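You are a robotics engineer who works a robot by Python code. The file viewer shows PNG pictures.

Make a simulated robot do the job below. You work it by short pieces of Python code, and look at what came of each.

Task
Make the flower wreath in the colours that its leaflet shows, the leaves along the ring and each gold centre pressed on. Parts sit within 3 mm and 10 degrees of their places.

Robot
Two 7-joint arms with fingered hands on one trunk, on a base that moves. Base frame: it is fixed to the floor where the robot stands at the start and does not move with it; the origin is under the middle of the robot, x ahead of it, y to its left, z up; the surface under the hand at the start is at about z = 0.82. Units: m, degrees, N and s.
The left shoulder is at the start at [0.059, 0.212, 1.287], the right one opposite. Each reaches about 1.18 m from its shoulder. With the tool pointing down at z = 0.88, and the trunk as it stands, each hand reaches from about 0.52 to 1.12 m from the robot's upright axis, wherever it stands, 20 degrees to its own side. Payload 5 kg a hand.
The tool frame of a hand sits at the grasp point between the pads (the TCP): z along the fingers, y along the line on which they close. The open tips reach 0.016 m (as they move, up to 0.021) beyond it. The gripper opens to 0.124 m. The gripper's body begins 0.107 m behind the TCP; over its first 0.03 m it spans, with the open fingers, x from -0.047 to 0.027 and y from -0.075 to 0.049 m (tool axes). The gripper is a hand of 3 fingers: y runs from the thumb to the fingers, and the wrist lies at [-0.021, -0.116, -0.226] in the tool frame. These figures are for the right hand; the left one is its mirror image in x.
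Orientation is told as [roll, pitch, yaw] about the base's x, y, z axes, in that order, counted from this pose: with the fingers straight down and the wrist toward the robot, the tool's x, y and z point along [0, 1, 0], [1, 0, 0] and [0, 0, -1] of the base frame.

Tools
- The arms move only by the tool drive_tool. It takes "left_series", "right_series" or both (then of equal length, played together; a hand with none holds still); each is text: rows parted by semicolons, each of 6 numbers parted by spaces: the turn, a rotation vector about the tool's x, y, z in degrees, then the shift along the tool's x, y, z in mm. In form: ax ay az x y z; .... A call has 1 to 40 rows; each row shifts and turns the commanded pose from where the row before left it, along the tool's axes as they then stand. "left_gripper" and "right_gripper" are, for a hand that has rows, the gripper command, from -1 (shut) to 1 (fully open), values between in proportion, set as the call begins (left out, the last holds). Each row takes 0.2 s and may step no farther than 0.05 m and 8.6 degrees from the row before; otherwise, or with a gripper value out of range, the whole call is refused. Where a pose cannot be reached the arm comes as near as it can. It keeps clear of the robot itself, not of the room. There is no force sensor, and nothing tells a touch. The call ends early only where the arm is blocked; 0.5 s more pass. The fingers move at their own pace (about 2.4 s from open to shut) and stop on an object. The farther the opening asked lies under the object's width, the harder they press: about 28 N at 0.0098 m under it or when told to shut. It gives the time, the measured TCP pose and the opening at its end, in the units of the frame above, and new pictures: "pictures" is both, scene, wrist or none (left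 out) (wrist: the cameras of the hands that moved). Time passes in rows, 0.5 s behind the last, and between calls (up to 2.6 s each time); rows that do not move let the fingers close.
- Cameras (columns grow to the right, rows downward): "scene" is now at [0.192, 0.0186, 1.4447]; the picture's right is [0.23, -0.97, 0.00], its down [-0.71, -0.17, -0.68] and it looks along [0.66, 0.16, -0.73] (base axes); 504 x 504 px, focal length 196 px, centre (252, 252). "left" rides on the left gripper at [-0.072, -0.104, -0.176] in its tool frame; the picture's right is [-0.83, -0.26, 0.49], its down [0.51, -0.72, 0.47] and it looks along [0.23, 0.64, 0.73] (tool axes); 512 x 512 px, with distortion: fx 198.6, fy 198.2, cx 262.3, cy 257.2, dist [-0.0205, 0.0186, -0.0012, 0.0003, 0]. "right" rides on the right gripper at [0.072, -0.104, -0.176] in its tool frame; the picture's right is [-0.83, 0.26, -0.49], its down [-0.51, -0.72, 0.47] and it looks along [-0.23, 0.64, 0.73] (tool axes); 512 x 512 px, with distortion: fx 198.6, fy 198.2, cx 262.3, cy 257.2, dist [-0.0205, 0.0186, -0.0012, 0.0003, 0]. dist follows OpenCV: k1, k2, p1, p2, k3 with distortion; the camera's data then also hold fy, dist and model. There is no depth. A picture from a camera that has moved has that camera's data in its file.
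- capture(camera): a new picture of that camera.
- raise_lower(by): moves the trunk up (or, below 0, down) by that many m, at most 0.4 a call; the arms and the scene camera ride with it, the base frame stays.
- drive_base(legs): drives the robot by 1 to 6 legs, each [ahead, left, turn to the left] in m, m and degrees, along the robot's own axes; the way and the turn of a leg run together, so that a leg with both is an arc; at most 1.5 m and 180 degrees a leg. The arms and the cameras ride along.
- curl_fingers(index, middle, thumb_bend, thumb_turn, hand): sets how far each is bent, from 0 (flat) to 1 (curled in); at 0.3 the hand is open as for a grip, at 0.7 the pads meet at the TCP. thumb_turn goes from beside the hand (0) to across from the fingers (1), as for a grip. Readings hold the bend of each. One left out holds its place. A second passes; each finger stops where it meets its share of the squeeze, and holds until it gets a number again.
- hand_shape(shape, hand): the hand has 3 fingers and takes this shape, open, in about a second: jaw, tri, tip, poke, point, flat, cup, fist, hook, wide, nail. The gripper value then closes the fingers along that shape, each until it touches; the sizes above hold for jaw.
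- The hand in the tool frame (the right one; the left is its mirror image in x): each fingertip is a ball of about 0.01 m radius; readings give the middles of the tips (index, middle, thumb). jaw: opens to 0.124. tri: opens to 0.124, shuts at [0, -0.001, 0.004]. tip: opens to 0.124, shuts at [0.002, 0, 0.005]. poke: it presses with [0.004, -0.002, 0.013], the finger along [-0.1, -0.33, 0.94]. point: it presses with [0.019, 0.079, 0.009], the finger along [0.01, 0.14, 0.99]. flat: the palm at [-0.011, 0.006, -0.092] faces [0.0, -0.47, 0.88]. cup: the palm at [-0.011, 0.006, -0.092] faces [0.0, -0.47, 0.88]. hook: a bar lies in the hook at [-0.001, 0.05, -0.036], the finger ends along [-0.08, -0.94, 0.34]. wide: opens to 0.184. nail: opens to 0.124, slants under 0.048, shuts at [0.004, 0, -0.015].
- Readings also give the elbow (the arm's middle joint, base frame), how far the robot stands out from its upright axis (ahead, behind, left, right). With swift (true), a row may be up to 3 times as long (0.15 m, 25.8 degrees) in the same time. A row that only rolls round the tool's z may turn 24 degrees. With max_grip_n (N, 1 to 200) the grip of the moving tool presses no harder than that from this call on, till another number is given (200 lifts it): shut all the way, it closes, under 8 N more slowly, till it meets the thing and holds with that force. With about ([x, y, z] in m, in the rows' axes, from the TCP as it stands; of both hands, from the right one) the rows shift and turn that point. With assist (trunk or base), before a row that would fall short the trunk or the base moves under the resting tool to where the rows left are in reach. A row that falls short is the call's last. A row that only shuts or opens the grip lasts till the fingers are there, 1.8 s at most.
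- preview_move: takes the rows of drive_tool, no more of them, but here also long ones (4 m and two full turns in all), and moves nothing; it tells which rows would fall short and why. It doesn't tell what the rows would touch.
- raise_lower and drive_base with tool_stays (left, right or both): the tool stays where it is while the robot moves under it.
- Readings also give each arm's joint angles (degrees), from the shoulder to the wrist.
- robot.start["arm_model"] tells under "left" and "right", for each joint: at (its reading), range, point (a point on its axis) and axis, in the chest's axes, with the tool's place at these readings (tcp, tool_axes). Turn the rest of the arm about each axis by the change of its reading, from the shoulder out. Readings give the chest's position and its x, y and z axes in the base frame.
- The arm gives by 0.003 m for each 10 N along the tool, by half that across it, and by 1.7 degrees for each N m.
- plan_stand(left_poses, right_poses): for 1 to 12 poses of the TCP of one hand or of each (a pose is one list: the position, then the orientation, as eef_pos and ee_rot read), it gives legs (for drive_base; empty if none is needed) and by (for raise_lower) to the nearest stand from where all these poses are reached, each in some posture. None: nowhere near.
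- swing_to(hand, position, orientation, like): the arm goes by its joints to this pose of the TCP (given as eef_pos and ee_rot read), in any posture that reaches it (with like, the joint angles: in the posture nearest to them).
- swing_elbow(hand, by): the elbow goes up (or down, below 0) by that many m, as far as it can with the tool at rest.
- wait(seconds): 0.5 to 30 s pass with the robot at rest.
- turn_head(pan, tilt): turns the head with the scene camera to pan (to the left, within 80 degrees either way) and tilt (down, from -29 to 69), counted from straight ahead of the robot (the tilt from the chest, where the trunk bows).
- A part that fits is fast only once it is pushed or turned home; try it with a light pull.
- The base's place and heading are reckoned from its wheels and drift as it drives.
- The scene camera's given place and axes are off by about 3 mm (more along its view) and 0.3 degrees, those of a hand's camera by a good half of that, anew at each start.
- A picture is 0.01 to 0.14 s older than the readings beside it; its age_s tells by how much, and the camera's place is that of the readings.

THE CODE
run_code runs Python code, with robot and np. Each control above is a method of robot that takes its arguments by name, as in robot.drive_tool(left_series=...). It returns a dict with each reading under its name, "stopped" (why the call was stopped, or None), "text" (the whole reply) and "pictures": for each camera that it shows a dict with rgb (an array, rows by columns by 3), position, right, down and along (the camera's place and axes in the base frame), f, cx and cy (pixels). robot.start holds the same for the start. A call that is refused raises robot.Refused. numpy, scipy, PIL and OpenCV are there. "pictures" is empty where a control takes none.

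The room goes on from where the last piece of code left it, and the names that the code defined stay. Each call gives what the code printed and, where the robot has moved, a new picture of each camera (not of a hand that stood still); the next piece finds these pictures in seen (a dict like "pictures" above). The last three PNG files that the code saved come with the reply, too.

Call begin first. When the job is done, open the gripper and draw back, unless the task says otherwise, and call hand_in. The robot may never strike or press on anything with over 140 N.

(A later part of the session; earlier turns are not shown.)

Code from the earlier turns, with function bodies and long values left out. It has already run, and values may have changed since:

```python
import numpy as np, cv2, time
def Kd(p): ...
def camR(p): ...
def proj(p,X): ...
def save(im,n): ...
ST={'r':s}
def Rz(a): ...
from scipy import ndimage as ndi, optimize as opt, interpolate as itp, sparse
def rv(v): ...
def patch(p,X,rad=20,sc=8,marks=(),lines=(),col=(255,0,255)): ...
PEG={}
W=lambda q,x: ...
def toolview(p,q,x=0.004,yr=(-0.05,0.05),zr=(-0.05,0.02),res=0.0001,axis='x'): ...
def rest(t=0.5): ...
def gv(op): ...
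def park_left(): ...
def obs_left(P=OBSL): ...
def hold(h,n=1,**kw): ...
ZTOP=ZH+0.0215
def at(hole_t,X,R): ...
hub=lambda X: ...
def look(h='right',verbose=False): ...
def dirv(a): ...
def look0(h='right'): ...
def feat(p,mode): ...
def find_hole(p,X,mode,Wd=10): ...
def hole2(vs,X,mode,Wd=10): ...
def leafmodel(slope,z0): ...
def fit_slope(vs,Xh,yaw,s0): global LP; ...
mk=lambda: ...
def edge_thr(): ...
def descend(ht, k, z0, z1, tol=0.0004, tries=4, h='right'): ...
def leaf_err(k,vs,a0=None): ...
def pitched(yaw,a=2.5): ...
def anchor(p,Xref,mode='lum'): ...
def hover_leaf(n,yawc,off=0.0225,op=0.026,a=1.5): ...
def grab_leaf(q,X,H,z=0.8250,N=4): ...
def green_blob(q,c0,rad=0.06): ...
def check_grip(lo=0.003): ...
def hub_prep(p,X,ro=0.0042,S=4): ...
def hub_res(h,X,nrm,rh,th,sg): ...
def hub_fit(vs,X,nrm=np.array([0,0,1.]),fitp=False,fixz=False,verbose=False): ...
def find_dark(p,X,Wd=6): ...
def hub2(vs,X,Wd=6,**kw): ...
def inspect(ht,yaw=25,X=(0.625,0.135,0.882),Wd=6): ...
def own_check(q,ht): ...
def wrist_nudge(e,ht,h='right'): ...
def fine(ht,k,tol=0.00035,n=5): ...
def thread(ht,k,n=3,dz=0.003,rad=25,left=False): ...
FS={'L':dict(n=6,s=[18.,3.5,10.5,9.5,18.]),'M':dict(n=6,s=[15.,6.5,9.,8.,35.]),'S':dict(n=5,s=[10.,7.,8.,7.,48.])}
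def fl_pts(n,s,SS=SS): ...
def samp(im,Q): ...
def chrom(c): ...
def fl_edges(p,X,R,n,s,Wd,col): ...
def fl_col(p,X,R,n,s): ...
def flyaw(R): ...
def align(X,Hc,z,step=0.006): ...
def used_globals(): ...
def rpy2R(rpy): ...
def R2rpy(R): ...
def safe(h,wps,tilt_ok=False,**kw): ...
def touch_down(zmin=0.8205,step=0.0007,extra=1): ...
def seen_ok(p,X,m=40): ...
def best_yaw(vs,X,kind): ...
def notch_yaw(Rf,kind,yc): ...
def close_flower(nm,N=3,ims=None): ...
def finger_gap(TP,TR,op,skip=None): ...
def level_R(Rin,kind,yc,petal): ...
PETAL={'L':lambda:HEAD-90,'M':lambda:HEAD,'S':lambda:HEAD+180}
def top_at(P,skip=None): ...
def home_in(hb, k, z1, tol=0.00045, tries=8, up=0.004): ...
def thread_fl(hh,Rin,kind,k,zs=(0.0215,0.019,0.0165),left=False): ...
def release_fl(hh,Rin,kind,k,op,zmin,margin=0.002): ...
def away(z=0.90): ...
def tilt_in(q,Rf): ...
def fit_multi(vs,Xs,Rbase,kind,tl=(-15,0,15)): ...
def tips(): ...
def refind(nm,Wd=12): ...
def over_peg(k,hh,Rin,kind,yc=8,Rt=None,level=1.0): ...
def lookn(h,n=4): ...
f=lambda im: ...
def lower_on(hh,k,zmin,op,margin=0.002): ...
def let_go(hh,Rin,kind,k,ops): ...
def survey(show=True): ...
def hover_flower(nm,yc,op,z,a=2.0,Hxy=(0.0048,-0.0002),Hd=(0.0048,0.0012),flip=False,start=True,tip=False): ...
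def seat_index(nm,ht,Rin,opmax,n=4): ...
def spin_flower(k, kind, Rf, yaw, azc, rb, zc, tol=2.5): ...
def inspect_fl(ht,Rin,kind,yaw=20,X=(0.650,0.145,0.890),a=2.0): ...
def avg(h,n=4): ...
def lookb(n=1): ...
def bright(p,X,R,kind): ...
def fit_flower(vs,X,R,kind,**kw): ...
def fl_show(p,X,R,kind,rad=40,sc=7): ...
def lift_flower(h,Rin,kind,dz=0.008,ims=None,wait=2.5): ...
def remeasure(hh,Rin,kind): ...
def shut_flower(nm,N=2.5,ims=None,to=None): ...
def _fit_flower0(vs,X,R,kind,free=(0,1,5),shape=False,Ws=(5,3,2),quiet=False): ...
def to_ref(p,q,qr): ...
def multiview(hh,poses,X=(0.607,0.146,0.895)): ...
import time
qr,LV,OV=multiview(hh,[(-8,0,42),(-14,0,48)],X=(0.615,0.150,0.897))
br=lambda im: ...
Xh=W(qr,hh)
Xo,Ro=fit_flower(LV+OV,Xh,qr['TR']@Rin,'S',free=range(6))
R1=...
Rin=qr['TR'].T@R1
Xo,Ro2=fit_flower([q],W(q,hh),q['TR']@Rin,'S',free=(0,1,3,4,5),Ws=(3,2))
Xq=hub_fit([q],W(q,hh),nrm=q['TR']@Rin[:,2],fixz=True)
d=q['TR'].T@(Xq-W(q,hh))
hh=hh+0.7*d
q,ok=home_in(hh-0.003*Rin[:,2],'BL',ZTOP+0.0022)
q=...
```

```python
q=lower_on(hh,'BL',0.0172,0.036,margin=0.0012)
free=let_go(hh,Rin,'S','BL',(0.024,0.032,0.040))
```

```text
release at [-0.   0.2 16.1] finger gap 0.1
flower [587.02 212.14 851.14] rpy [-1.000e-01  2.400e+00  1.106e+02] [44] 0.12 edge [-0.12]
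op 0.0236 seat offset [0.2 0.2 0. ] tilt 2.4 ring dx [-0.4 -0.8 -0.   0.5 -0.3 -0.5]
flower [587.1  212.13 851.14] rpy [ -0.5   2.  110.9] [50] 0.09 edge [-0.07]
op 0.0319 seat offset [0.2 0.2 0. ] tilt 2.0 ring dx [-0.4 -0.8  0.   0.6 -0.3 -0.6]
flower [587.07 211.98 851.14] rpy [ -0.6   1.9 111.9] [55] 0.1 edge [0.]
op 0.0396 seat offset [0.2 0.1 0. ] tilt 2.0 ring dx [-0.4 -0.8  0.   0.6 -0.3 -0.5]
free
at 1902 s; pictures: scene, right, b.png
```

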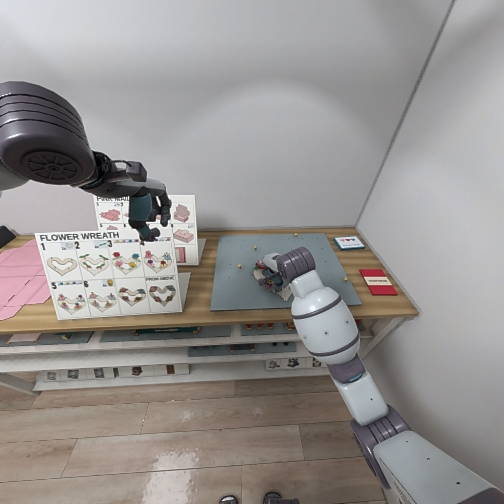

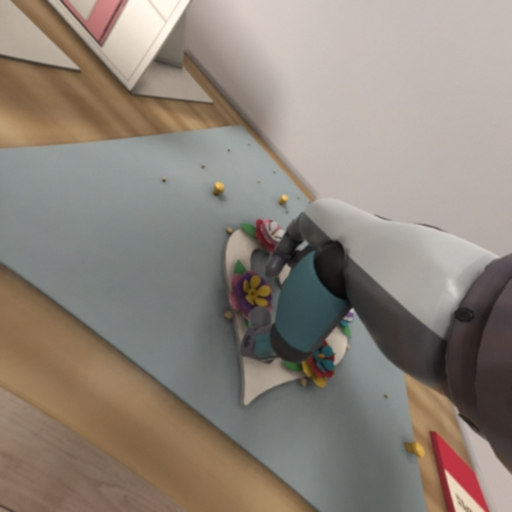

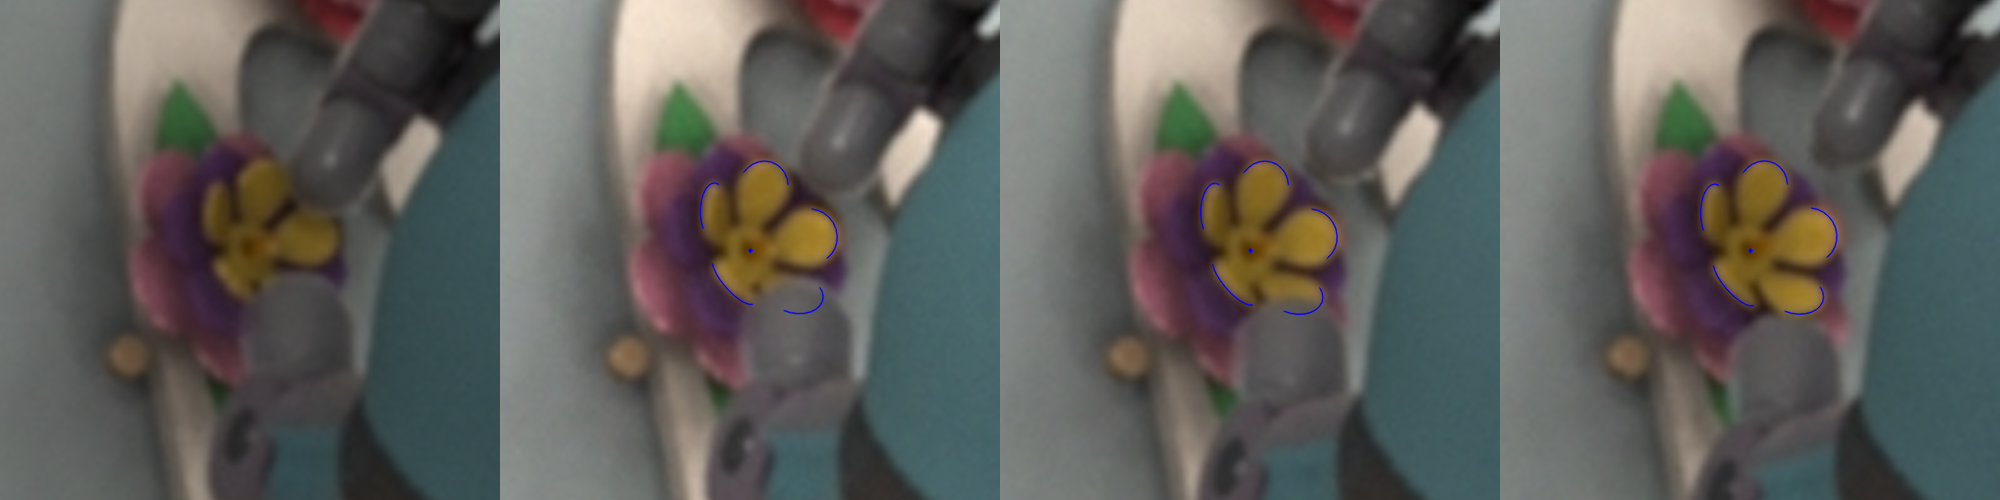

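```python
away(0.92)
q,l=survey()
for k in PEG:
    for kind,lv in (('L',1),('M',2),('S',3)):
        Xs=PEG[k]+[0,0,0.004*(1+lv)]; per=360/FS[kind]['n']
        try:
            Xo,Ro=fit_flower([q,l],Xs,Rz(PETAL[kind]()),kind,free=range(6),quiet=True,Ws=(5,3,2))
            print(k,kind,((Xo-Xs)*1000).round(1),'tilt',round(np.degrees(np.arccos(Ro[2,2])),1),'yaw err',round((flyaw(Ro)-PETAL[kind]()+per/2)%per-per/2,1))
        except Exception as e: print(k,kind,e)
    try: print('leaf',k,leaf_err(k,[q,l]))
    except Exception as e: print(e)
```

```text
left at [0.6214, 0.3193, 0.9411] [0.2, 0.1, -24.9] op 0.0233 j [108.0, 37.0, -98.9, 105.9, 55.5, -52.8, 49.5] gaps 0.168 0.242 0.068
ring moved [0.03 0.09] [[0.5, 0.0], [0.9, 0.2]] heading 6.71
194 0.06 [ 0.2  0.1  0.6  0.4 -0.   0.1] 186 0.05 [-0.1 -0.1 -0.5  0.5  0.1 -0.3]
TL L [ 1.4  0.  -2.9] tilt 38.3 yaw err -21.2
TL M [3.6 3.4 4.7] tilt 16.8 yaw err 7.1
TL S [ 0.1 -0.3 -0.6] tilt 0.5 yaw err -4.0
leaf [682.59 246.94 839.34] rpy [ -3.5   1.4 -54.7] [37, 27] 0.06
  leaf TL angle error -0.9 offset [-0.1 -0.3  4.2]
leaf TL -0.929902455029179
TR L [  4.3   3.4 -14.9] tilt 27.7 yaw err -7.2
TR M [0.1 0.9 2.5] tilt 1.2 yaw err 1.2
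TR S [-0.  -0.3 -1.5] tilt 0.7 yaw err -6.0
leaf [700.51  95.4  839.04] rpy [  -3.    -0.7 -115.4] [43, 42] 0.07
  leaf TR angle error -2.6 offset [-0.2  0.4  3.9]
leaf TR -2.6048227551375476
BL L [ -1.6  -2.2 -11.5] tilt 22.1 yaw err 5.0
BL M [-0.5  4.4  7.1] tilt 23.8 yaw err 13.0
BL S [ 0.2  0.1 -0.4] tilt 0.3 yaw err -2.4
leaf [587.15 212.34 839.24] rpy [ -12.8   -1.3 -124.3] [39, 36] 0.16
  leaf BL angle error 0.4 offset [-0.4  0.4  4.1]
leaf BL 0.3991922653475939
BR L [  2.7   0.6 -31.4] tilt 37.5 yaw err 15.5
BR M [-2.9 -4.  -1.8] tilt 32.9 yaw err -1.3
BR S [ 0.2 -0.  -0.7] tilt 0.5 yaw err 5.7
leaf [600.79 106.96 835.58] rpy [  2.9   5.4 -41.2] [41, 33] 0.14
  leaf BR angle error 0.7 offset [ 1.1 -0.8  0.4]
leaf BR 0.6987520909903964
at 1913 s; pictures: scene, right, left, a.png
```

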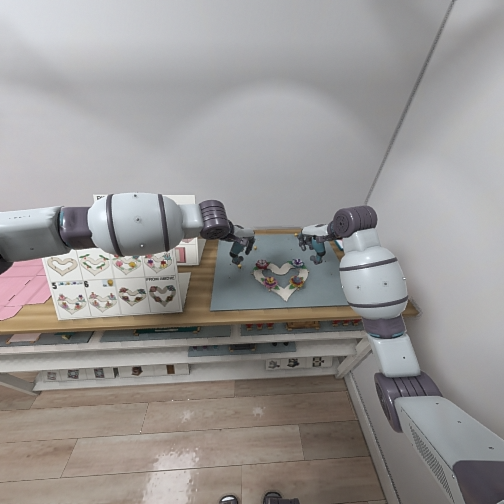

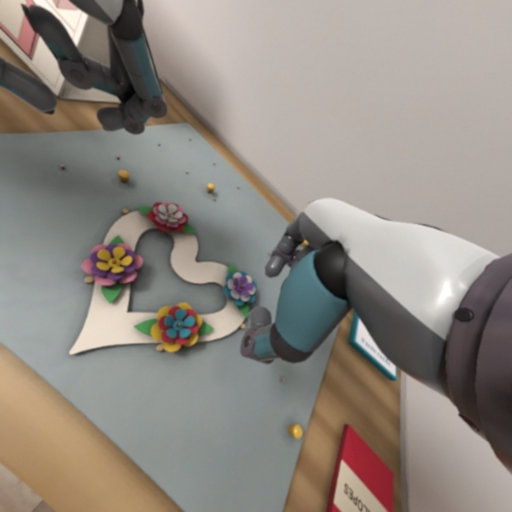

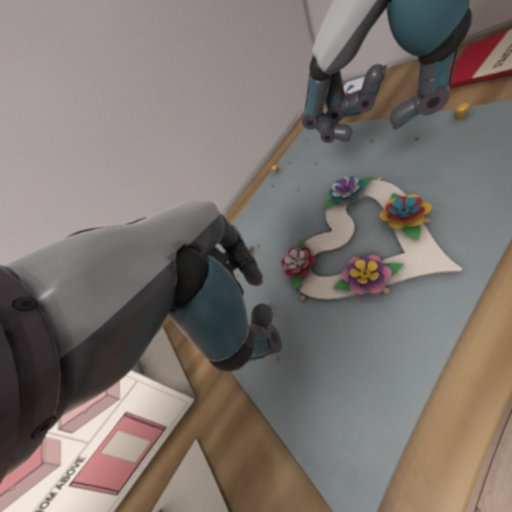

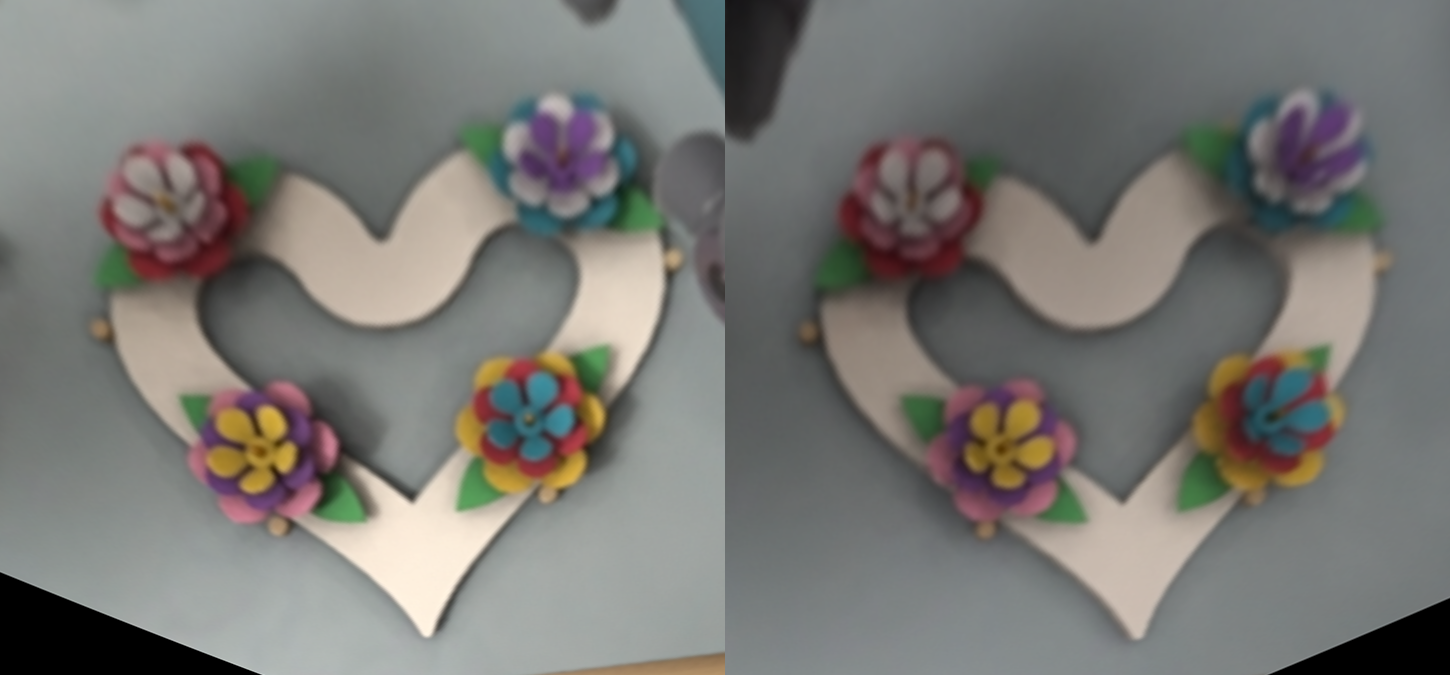

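```python
rows=[]
for k in PEG:
    p=q if k in('TR','BR') else l
    r_=[]
    for kind,lv in (('L',1),('M',2)):
        Xs=PEG[k]+[0,0,0.004*(1+lv)]
        r_.append(fl_show(p,Xs,Rz(PETAL[kind]()),kind,34,7))
    rows.append(np.vstack(r_))
save(np.hstack(rows),'a.png')
CAPS={'a':np.array([0.672,0.342]),'b':np.array([0.797,0.283]),'c':np.array([0.9165,0.080]),'d':np.array([0.632,-0.0925])}
save(np.vstack([np.hstack([br(patch(p,np.r_[CAPS[c],0.84],12,16)) for c in CAPS]) for p in (q,l)]),'b.png')
```

```text
at 1913 s; pictures: a.png, b.png
```

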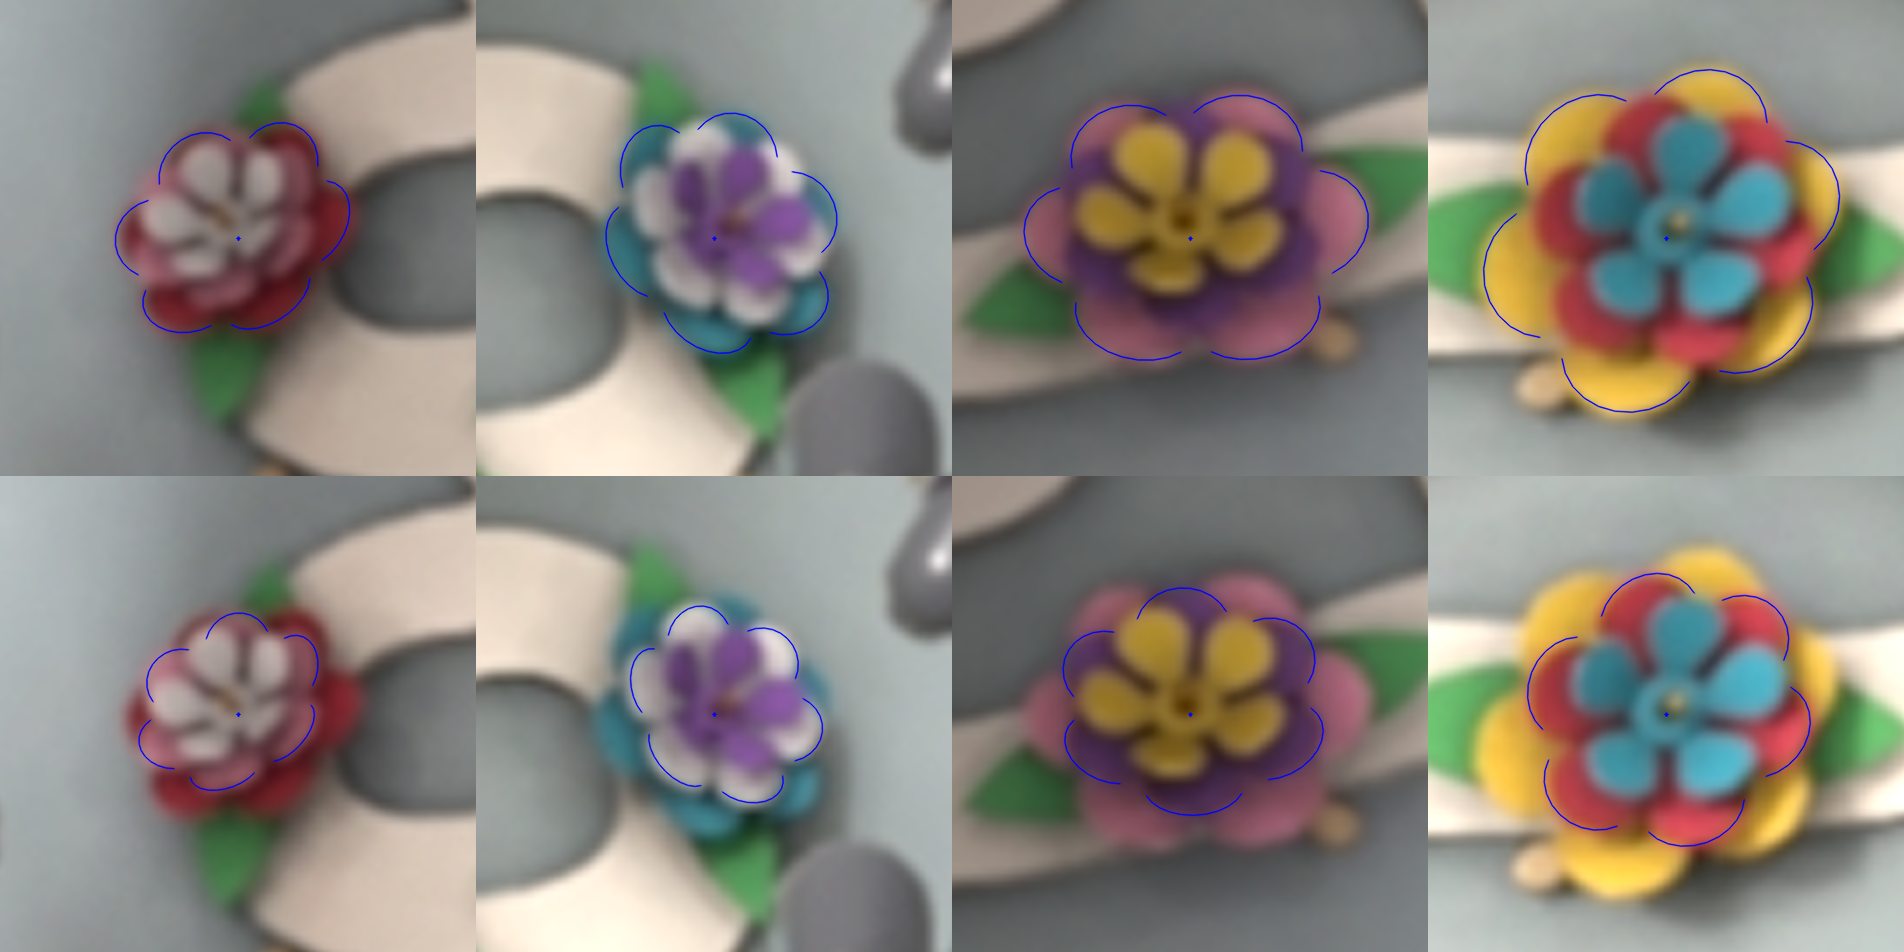

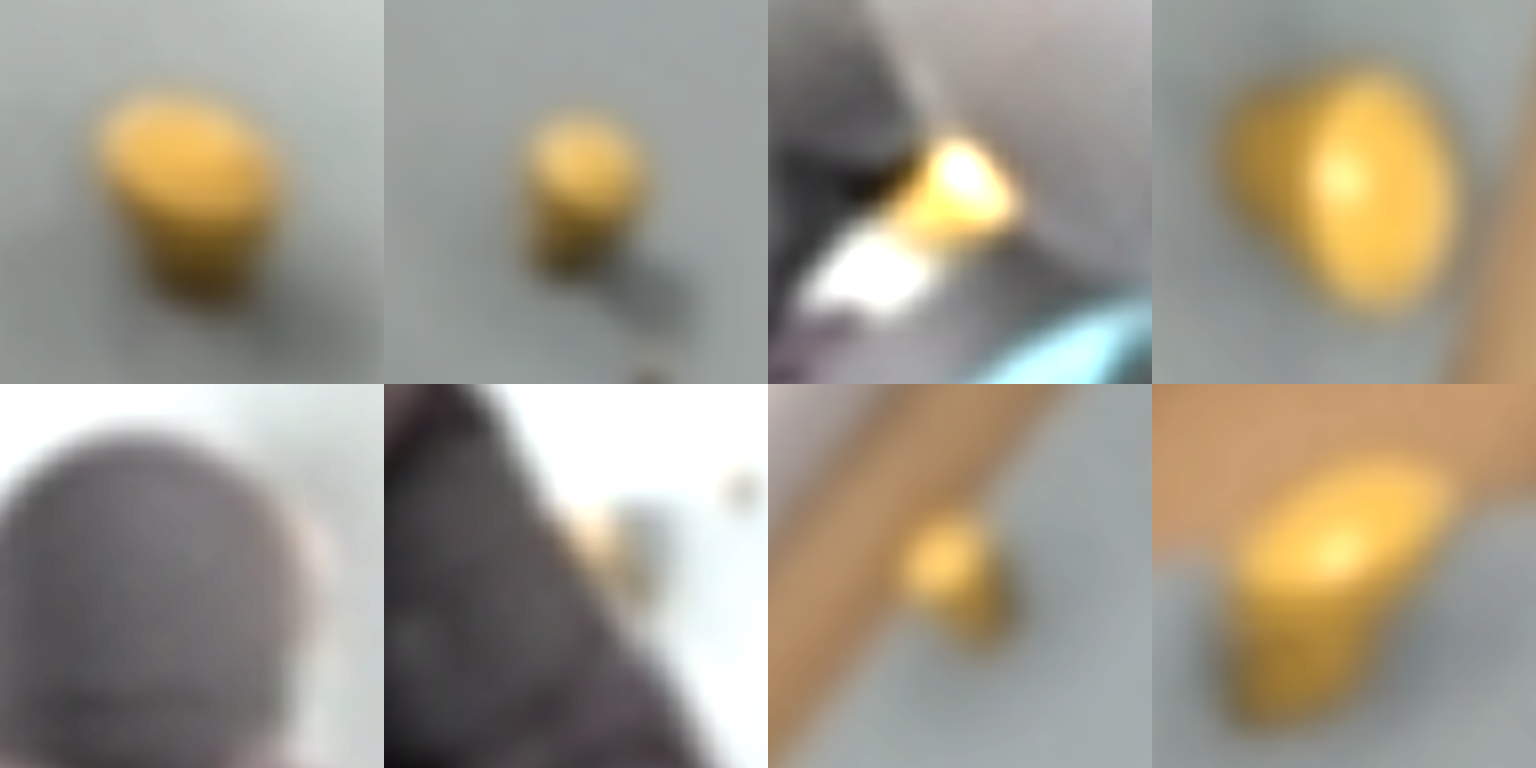

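```python
park_left()
CV=[]
for P,yaw in (([0.60,0.10,0.89],-12),([0.66,0.13,0.89],-20),([0.72,0.22,0.885],-35)):
    safe('right',[(np.r_[P[:2],0.90],[0,0,yaw],0.03),(P,[0,0,yaw],0.02)],quiet=True); rest(0.8)
    p=lookn('right',6); CV.append(p); print(p['n'],round(p['med'],2),proj(p,np.r_[CAPS['a'],0.84]).round(0),np.array(p['position']).round(3))
save(np.hstack([br(patch(p,np.r_[CAPS['a'],0.838],24,12)) for p in CV]),'b.png')
```

```text
left at [0.4596, 0.5003, 1.1707] [0.0, -0.2, 0.2] op 0.0233 j [124.1, 64.6, -87.1, 132.9, 69.9, -79.0, 63.7] gaps 0.167 0.468 0.13
198 0.05 [[ 40. 187.]] [0.514 0.195 1.07 ]
170 0.07 [[  9. 267.]] [0.587 0.236 1.069]
110 0.07 [[127. 390.]] [0.677 0.341 1.062]
at 1928 s; pictures: scene, right, left, b.png
```

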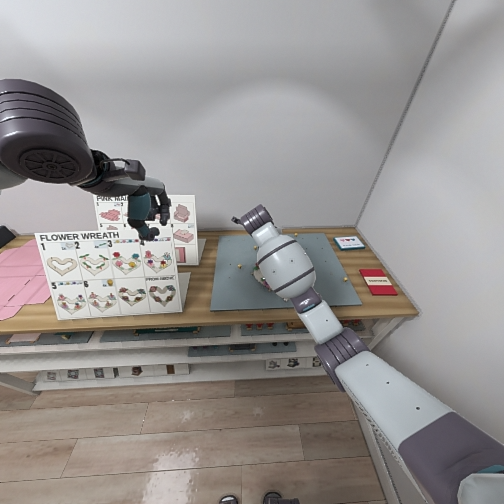

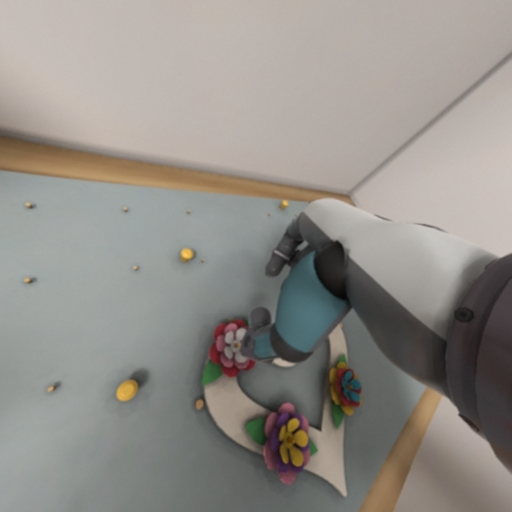

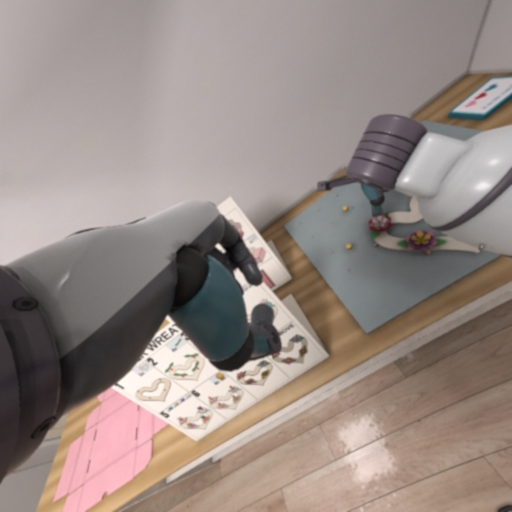

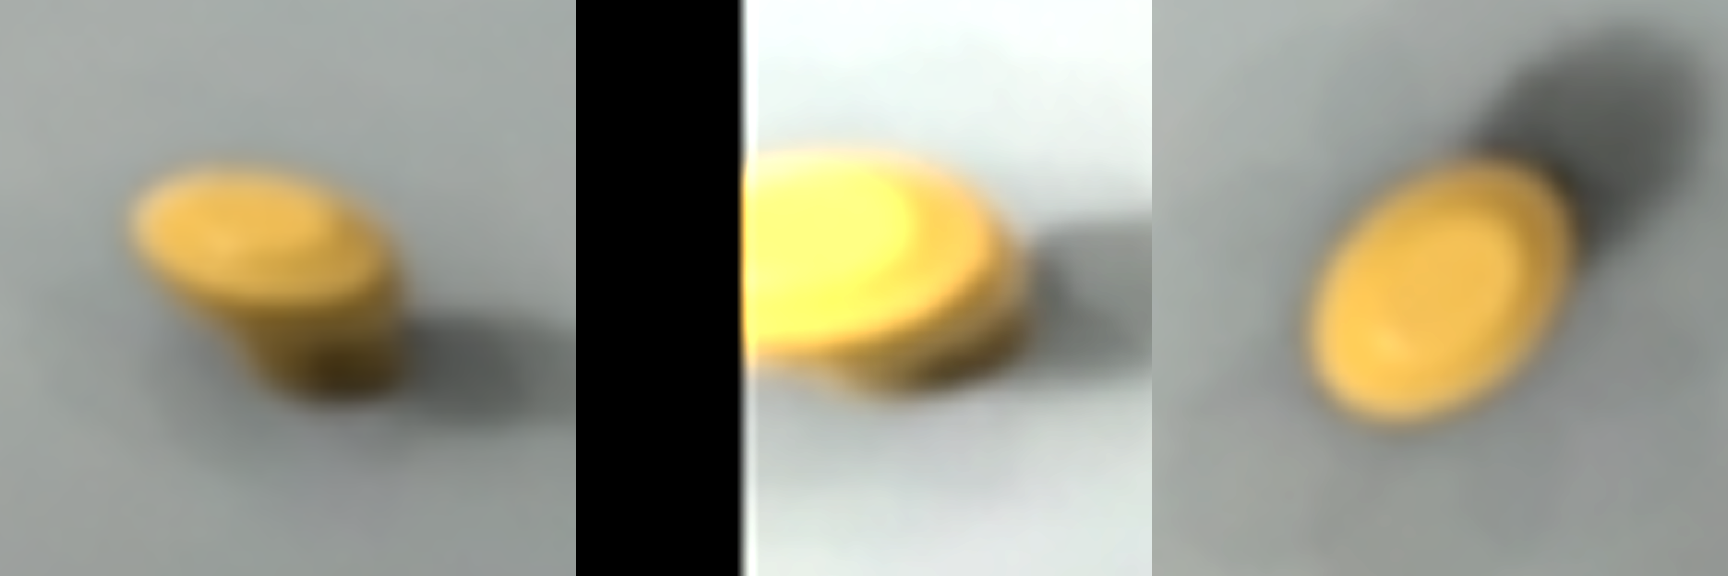

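```python
from scipy.ndimage import gaussian_filter
def rays_px(p,U):
    K,d=Kd(p); n=cv2.undistortPointsIter(U.reshape(-1,1,2).astype(np.float64),K,np.array(d,float),None,None,(cv2.TERM_CRITERIA_COUNT|cv2.TERM_CRITERIA_EPS,30,1e-10)).reshape(-1,2)
    D=np.c_[n,np.ones(len(n))]@camR(p).T; return D/np.linalg.norm(D,axis=1)[:,None]
def cap_prep(p,X,rad=None,ss=4):
    u,v=proj(p,np.array(X)+[0,0,0.009])[0]
    if rad is None:
        c=proj(p,np.array(X)+np.array([[a,b,z] for a in(-.008,.008) for b in(-.008,.008) for z in(0,.018)])); rad=int(np.abs(c-[u,v]).max()+3)
    u0,v0=int(round(u))-rad,int(round(v))-rad; n=2*rad+1
    g=(np.arange(n*ss)+0.5)/ss-0.5; UU,VV=np.meshgrid(u0+g,v0+g)
    D=rays_px(p,np.c_[UU.ravel(),VV.ravel()])
    iu,iv=np.meshgrid(u0+np.arange(n),v0+np.arange(n)); ok=(iu>1)&(iu<510)&(iv>1)&(iv<510)
    im=p['rgb'][np.clip(iv,0,511),np.clip(iu,0,511)].astype(float)
    return dict(o=np.array(p['position']),D=D,n=n,ss=ss,im=im,ok=ok,u0=u0,v0=v0,p=p)
def cap_cast(c,X,R,s):
    # s: rs,hs,rh,h1,rt,h2 (mm); X = centre of the stem's foot
    rs,hs,rh,h1,rt,h2=s; o=(c['o']-X)@R*1e3; D=c['D']@R; N=len(D); T=np.full(N,np.inf); ID=np.zeros(N,int); NN=np.zeros((N,2))
    def fr(r0,z0,r1,z1,i):
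        k=(r1-r0)/(z1-z0); ro=r0+k*(o[2]-z0)
        a=D[:,0]**2+D[:,1]**2-k*k*D[:,2]**2; b=o[0]*D[:,0]+o[1]*D[:,1]-k*ro*D[:,2]; cc=o[0]**2+o[1]**2-ro*ro
        ds=b*b-a*cc; m=ds>0; sq=np.sqrt(np.maximum(ds,0))
        for t in ((-b-sq)/a,(-b+sq)/a):
            z=o[2]+t*D[:,2]; w=m&(z>=z0)&(z<=z1)&(t>0)&(t<T)
            P=o[:2]+t[w,None]*D[w,:2]; T[w]=t[w]; ID[w]=i; NN[w]=P/np.linalg.norm(P,axis=1)[:,None]
    fr(rs,0,rs,hs,1); fr(rh,hs,rh,h1,2); fr(rh,h1,rt,h2,3)
    t=(h2-o[2])/D[:,2]; P=o[:2]+t[:,None]*D[:,:2]; w=((P**2).sum(1)<rt*rt)&(t<T); T[w]=t[w]; ID[w]=4; NN[w]=0
    return ID,NN
def cap_feat(c,X,R,s,sg):
    ID,NN=cap_cast(c,X,R,s); n,ss=c['n'],c['ss']; F=[]
    for i in (1,2,3,4):
        m=(ID==i)*1.0; F+=[m]+([m*NN[:,0],m*NN[:,1]] if i<4 else [])
    F=np.array(F).reshape(-1,n*ss,n*ss); F=gaussian_filter(F,(0,sg*ss,sg*ss)).reshape(-1,n,ss,n,ss).mean((2,4))
    return F
def cap_res(c,X,R,s,sg,lam=0.6):
    F=cap_feat(c,X,R,s,sg); ok=c['ok']; y=(c['im'][...,0]-c['im'][...,2])[ok]; A=np.c_[F[:,ok].T,np.ones(ok.sum())]
    reg=np.diag([0,lam,lam,0,lam,lam,0,lam,lam,0,0])*0.3; tie=np.zeros((2,11)); tie[0,[0,3]]=[.3,-.3]; tie[1,[6,9]]=[.3,-.3]
    w=np.linalg.lstsq(np.vstack([A,reg,tie]),np.r_[y,np.zeros(13)],rcond=None)[0]
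    return np.r_[A@w-y,reg@w,tie@w],w,F
ZM=0.8293
cs=[cap_prep(p,np.r_[CAPS[k],ZM]) for p,k in ((CV[0],'a'),(CV[1],'a'),(CV[2],'a'),(q,'a'),(q,'b'),(CV[2],'b'))]
X0=[np.r_[CAPS[k],ZM] for k in 'aaaabb']
def f_(x):
    s=x[:6]; return np.concatenate([cap_res(c,X0[i]+np.r_[x[7+2*i:9+2*i]-10,0]*1e-3,np.eye(3),s,x[6])[0] for i,c in enumerate(cs)])
t0=time.time()
o=opt.least_squares(f_,np.r_[4.8,11,6.8,14.5,4,16.5,0.9,np.full(12,10.)],diff_step=0.012,max_nfev=25,x_scale=1.0)
print(o.x[:7].round(2),(o.x[7:]-10).round(2),np.sqrt(np.mean(o.fun**2)),time.time()-t0)
CS=o.x[:6].copy(); CSG=o.x[6]
ims=[]
for i,c in enumerate(cs):
    r,w,F=cap_res(c,X0[i]+np.r_[o.x[7+2*i:9+2*i]-10,0]*1e-3,np.eye(3),CS,CSG); m=np.tensordot(w[:10],F,1)+w[10]; y=c['im'][...,0]-c['im'][...,2]
    ims.append(np.vstack([cv2.resize(np.clip(a,0,255).astype(np.uint8),(300,300),interpolation=cv2.INTER_CUBIC) for a in (y*1.4+20,m*1.4+20,(y-m)*c['ok']*4+128)]))
save(np.dstack([np.hstack(ims)]*3),'b.png')
```

```text
[ 4.74  9.48  6.9  14.26  4.25 17.04  1.32] [ 0.2  -0.03  0.22  0.19  0.14 -0.37  0.33  0.45  1.17  0.19  0.86 -0.53] 1.4233525916534642 26.27639412879944
at 1928 s; pictures: b.png
```

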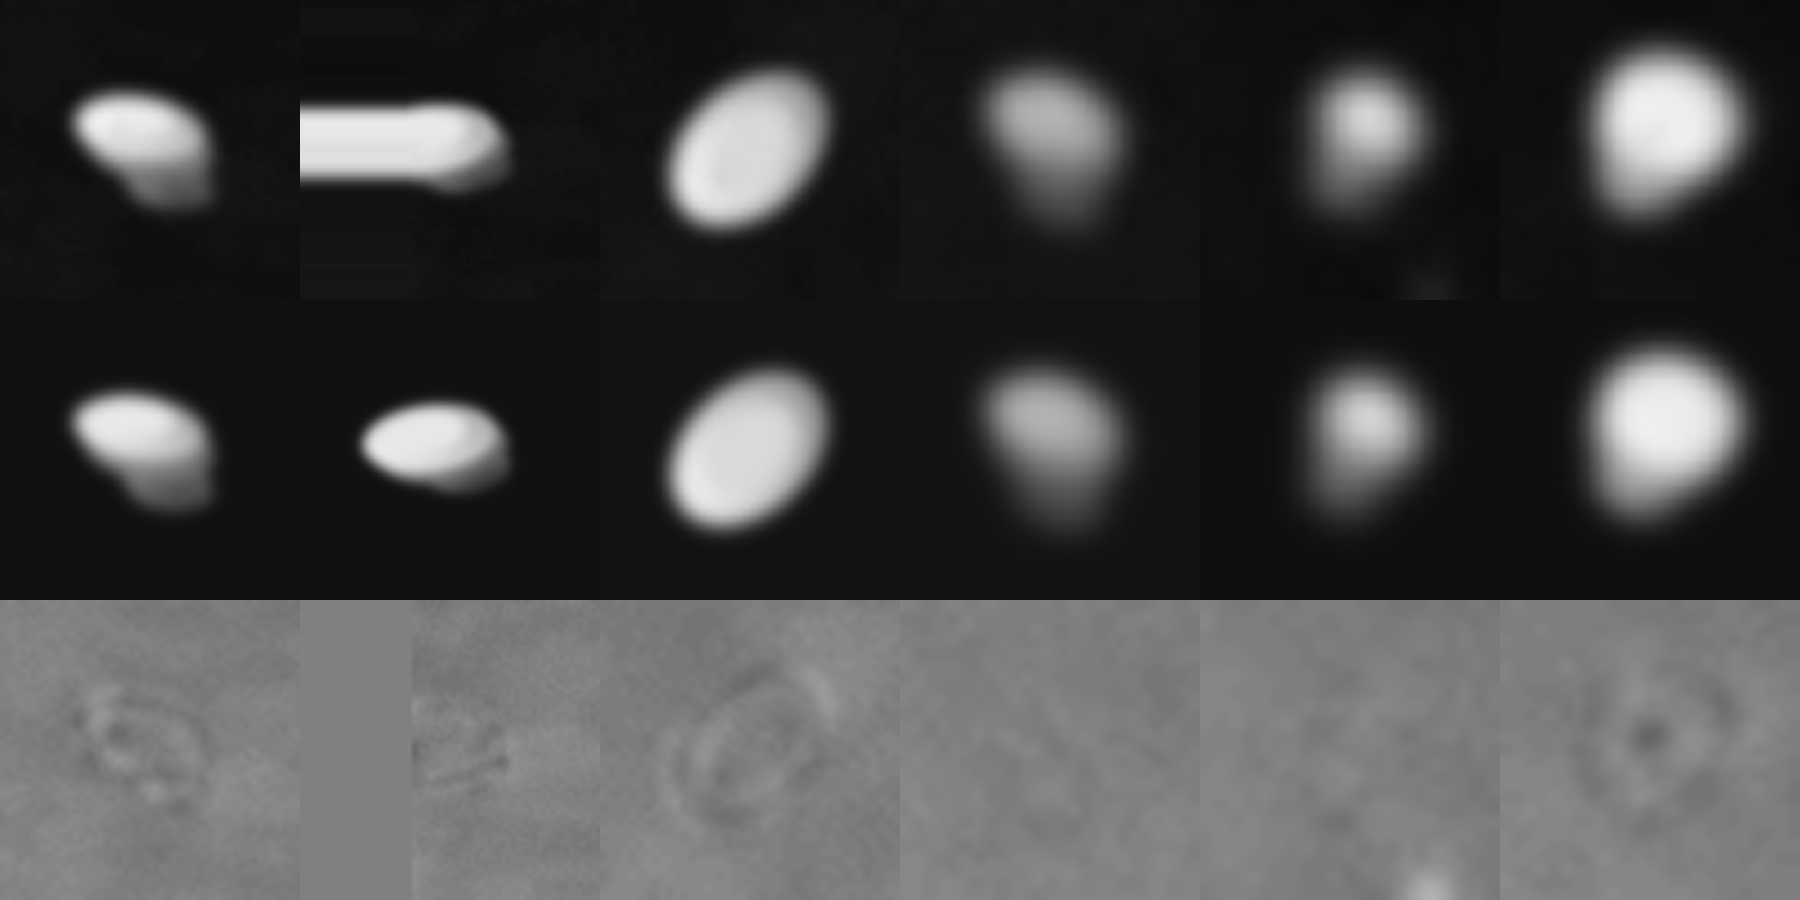

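```python
CAPS['a']=CAPS['a']+[0.0002,0]; CAPS['b']=CAPS['b']+[0.001,-0.0002]
safe('right',[([0.72,0.22,0.91],[0,0,-35],0.03),([0.62,0.12,0.92],[0,0,28],0.04)],quiet=True)
obs_left()
Rt=rpy2R([0,0,25])@rv(np.radians([-2,19,0]))
safe('right',[([0.60,0.15,0.905],Rt,0.02)]); rest(0.6)
NV=[]
for op in (0.024,0.018,0.014,0.010):
    hold('right',1,right_gripper=gv(op)); rest(1.5)
    q=lookn('right'); l=lookn('left'); NV.append((q,l,tips().copy(),ST['r']['right_opening'])); print(op,ST['r']['right_opening'],tips().round(1).tolist(),q['n'],l['n'])
print(q['TR'].T@(np.array(l['position'])-q['TP']))
save(np.vstack([np.hstack([br(patch(v[j],W(v[0],np.array([0.004,0,-0.012])),30,8)) for v in NV]) for j in (0,1)]),'b.png')
```

```text
tuck 0.09 -> 0.142
left at [0.64, 0.2783, 0.9022] [0.3, 0.0, -24.8] op 0.0233 j [105.4, 31.1, -99.6, 100.5, 52.0, -51.6, 51.8] gaps 0.145 0.203 0.061
right at [0.6011, 0.1507, 0.9068] [19.1, -1.9, 24.3] op 0.0396 j [41.4, 19.2, -4.4, 111.8, 42.4, -87.7, 8.1] gaps 0.177 0.11 0.318
0.024 0.0255 [[4.4, 22.9, -14.7], [2.9, -22.8, -17.2]] 124 177
0.018 0.0185 [[4.8, 19.3, -15.7], [3.5, -19.4, -16.8]] 124 173
0.014 0.0147 [[5.1, 17.6, -15.1], [2.5, -17.7, -16.6]] 122 178
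0.01 0.0102 [[4.2, 15.0, -14.4], [3.2, -16.0, -17.2]] 121 173
[ 0.17634636 -0.02672687 -0.11806117]
at 1953 s; pictures: scene, right, left, b.png
```

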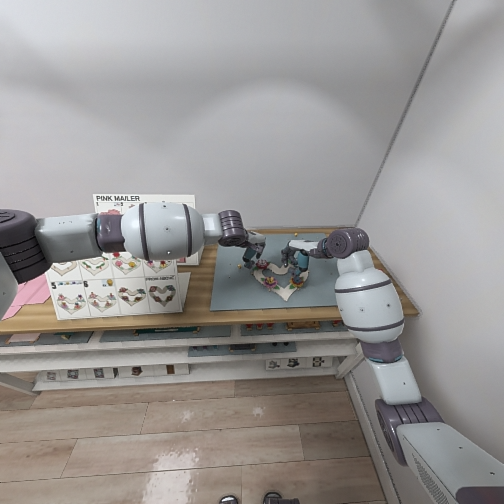

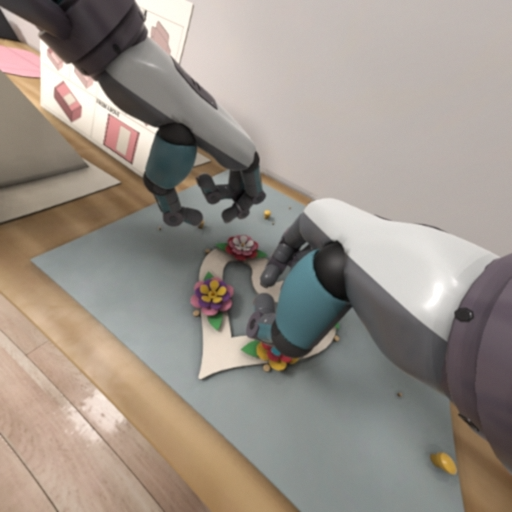

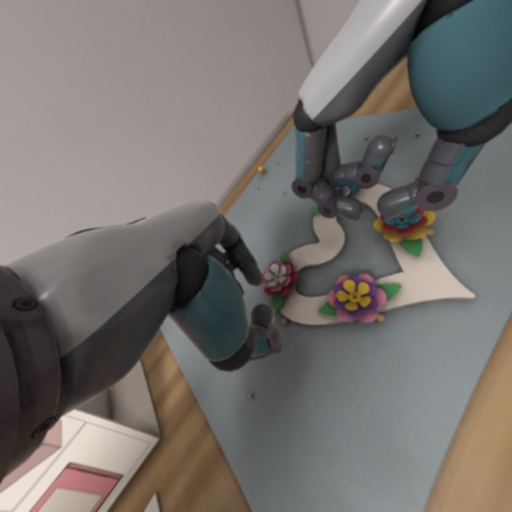

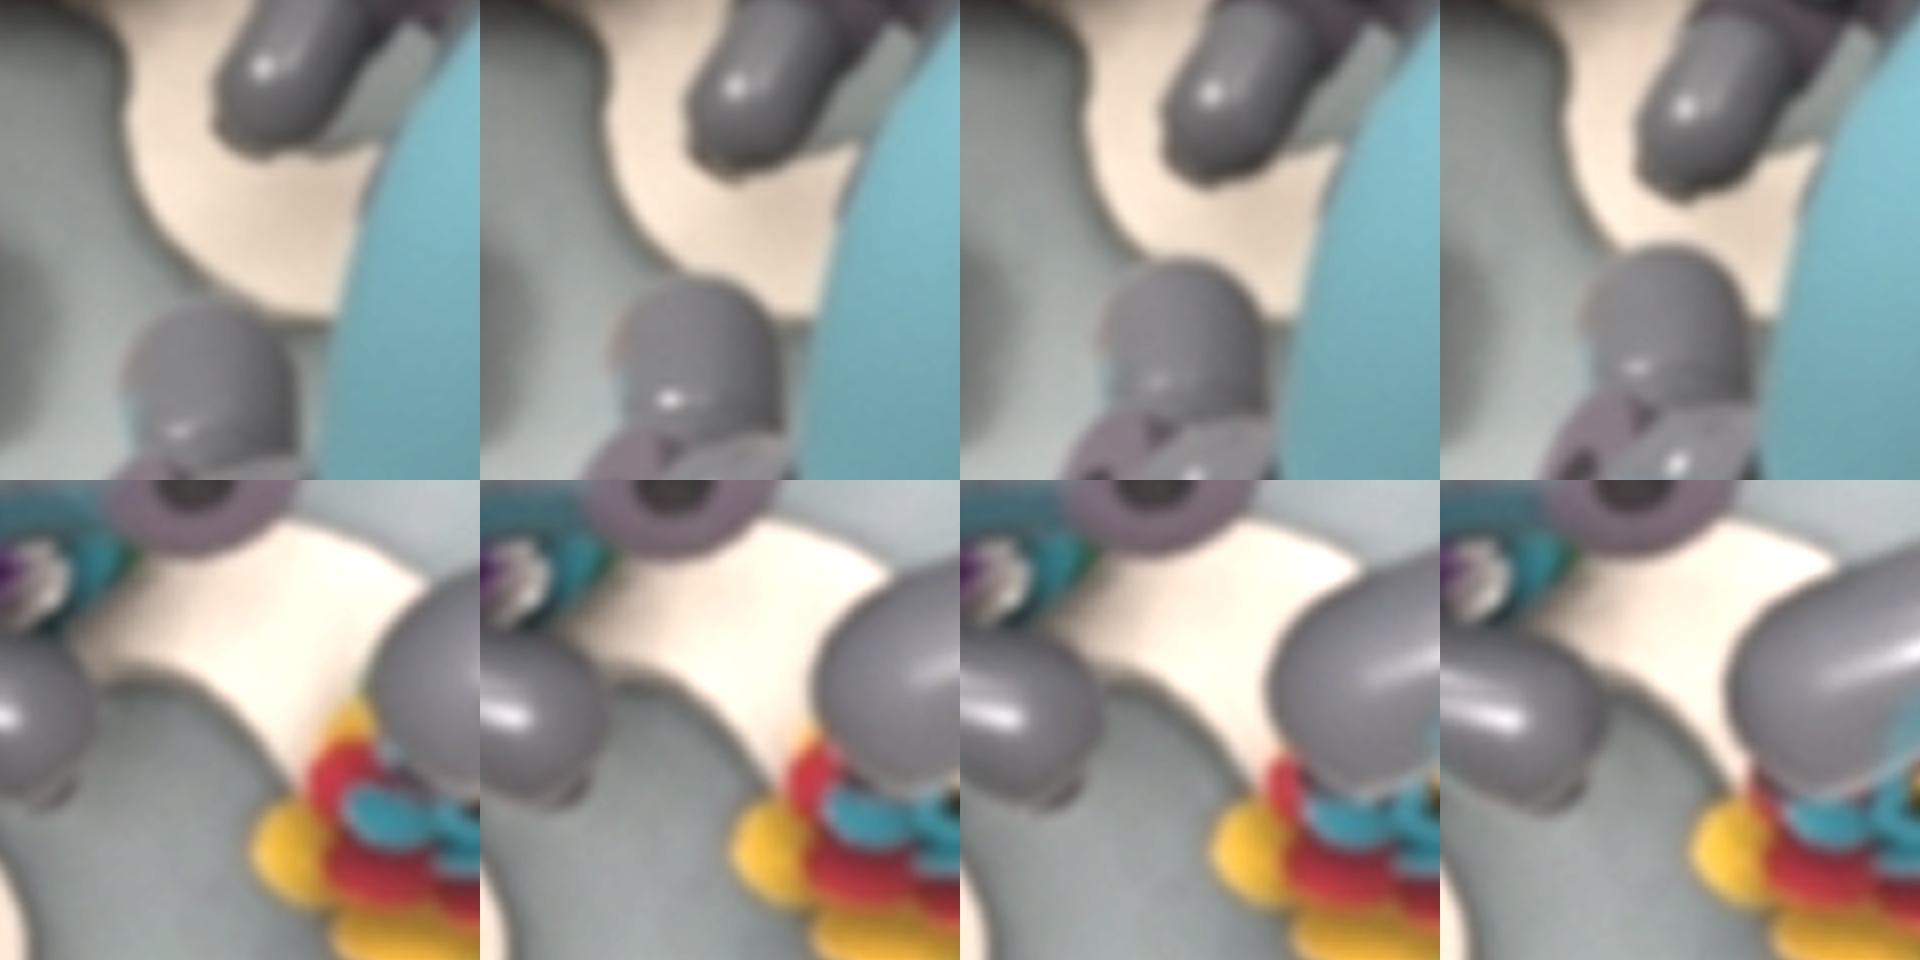

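```python
ims=[]
for j in (2,3):
    q,l,tp,op=NV[j]
    im=br(toolview(l,q,x=0.0042,yr=(-0.04,0.04),zr=(-0.04,0.01),res=0.00008)); ims.append(im)
    ims.append(br(toolview(q,q,x=0.0042,yr=(-0.04,0.04),zr=(-0.04,0.01),res=0.00008)))
save(np.vstack([np.hstack(ims[:2]),np.hstack(ims[2:])]),'b.png')
```

```text
at 1953 s; pictures: b.png
```

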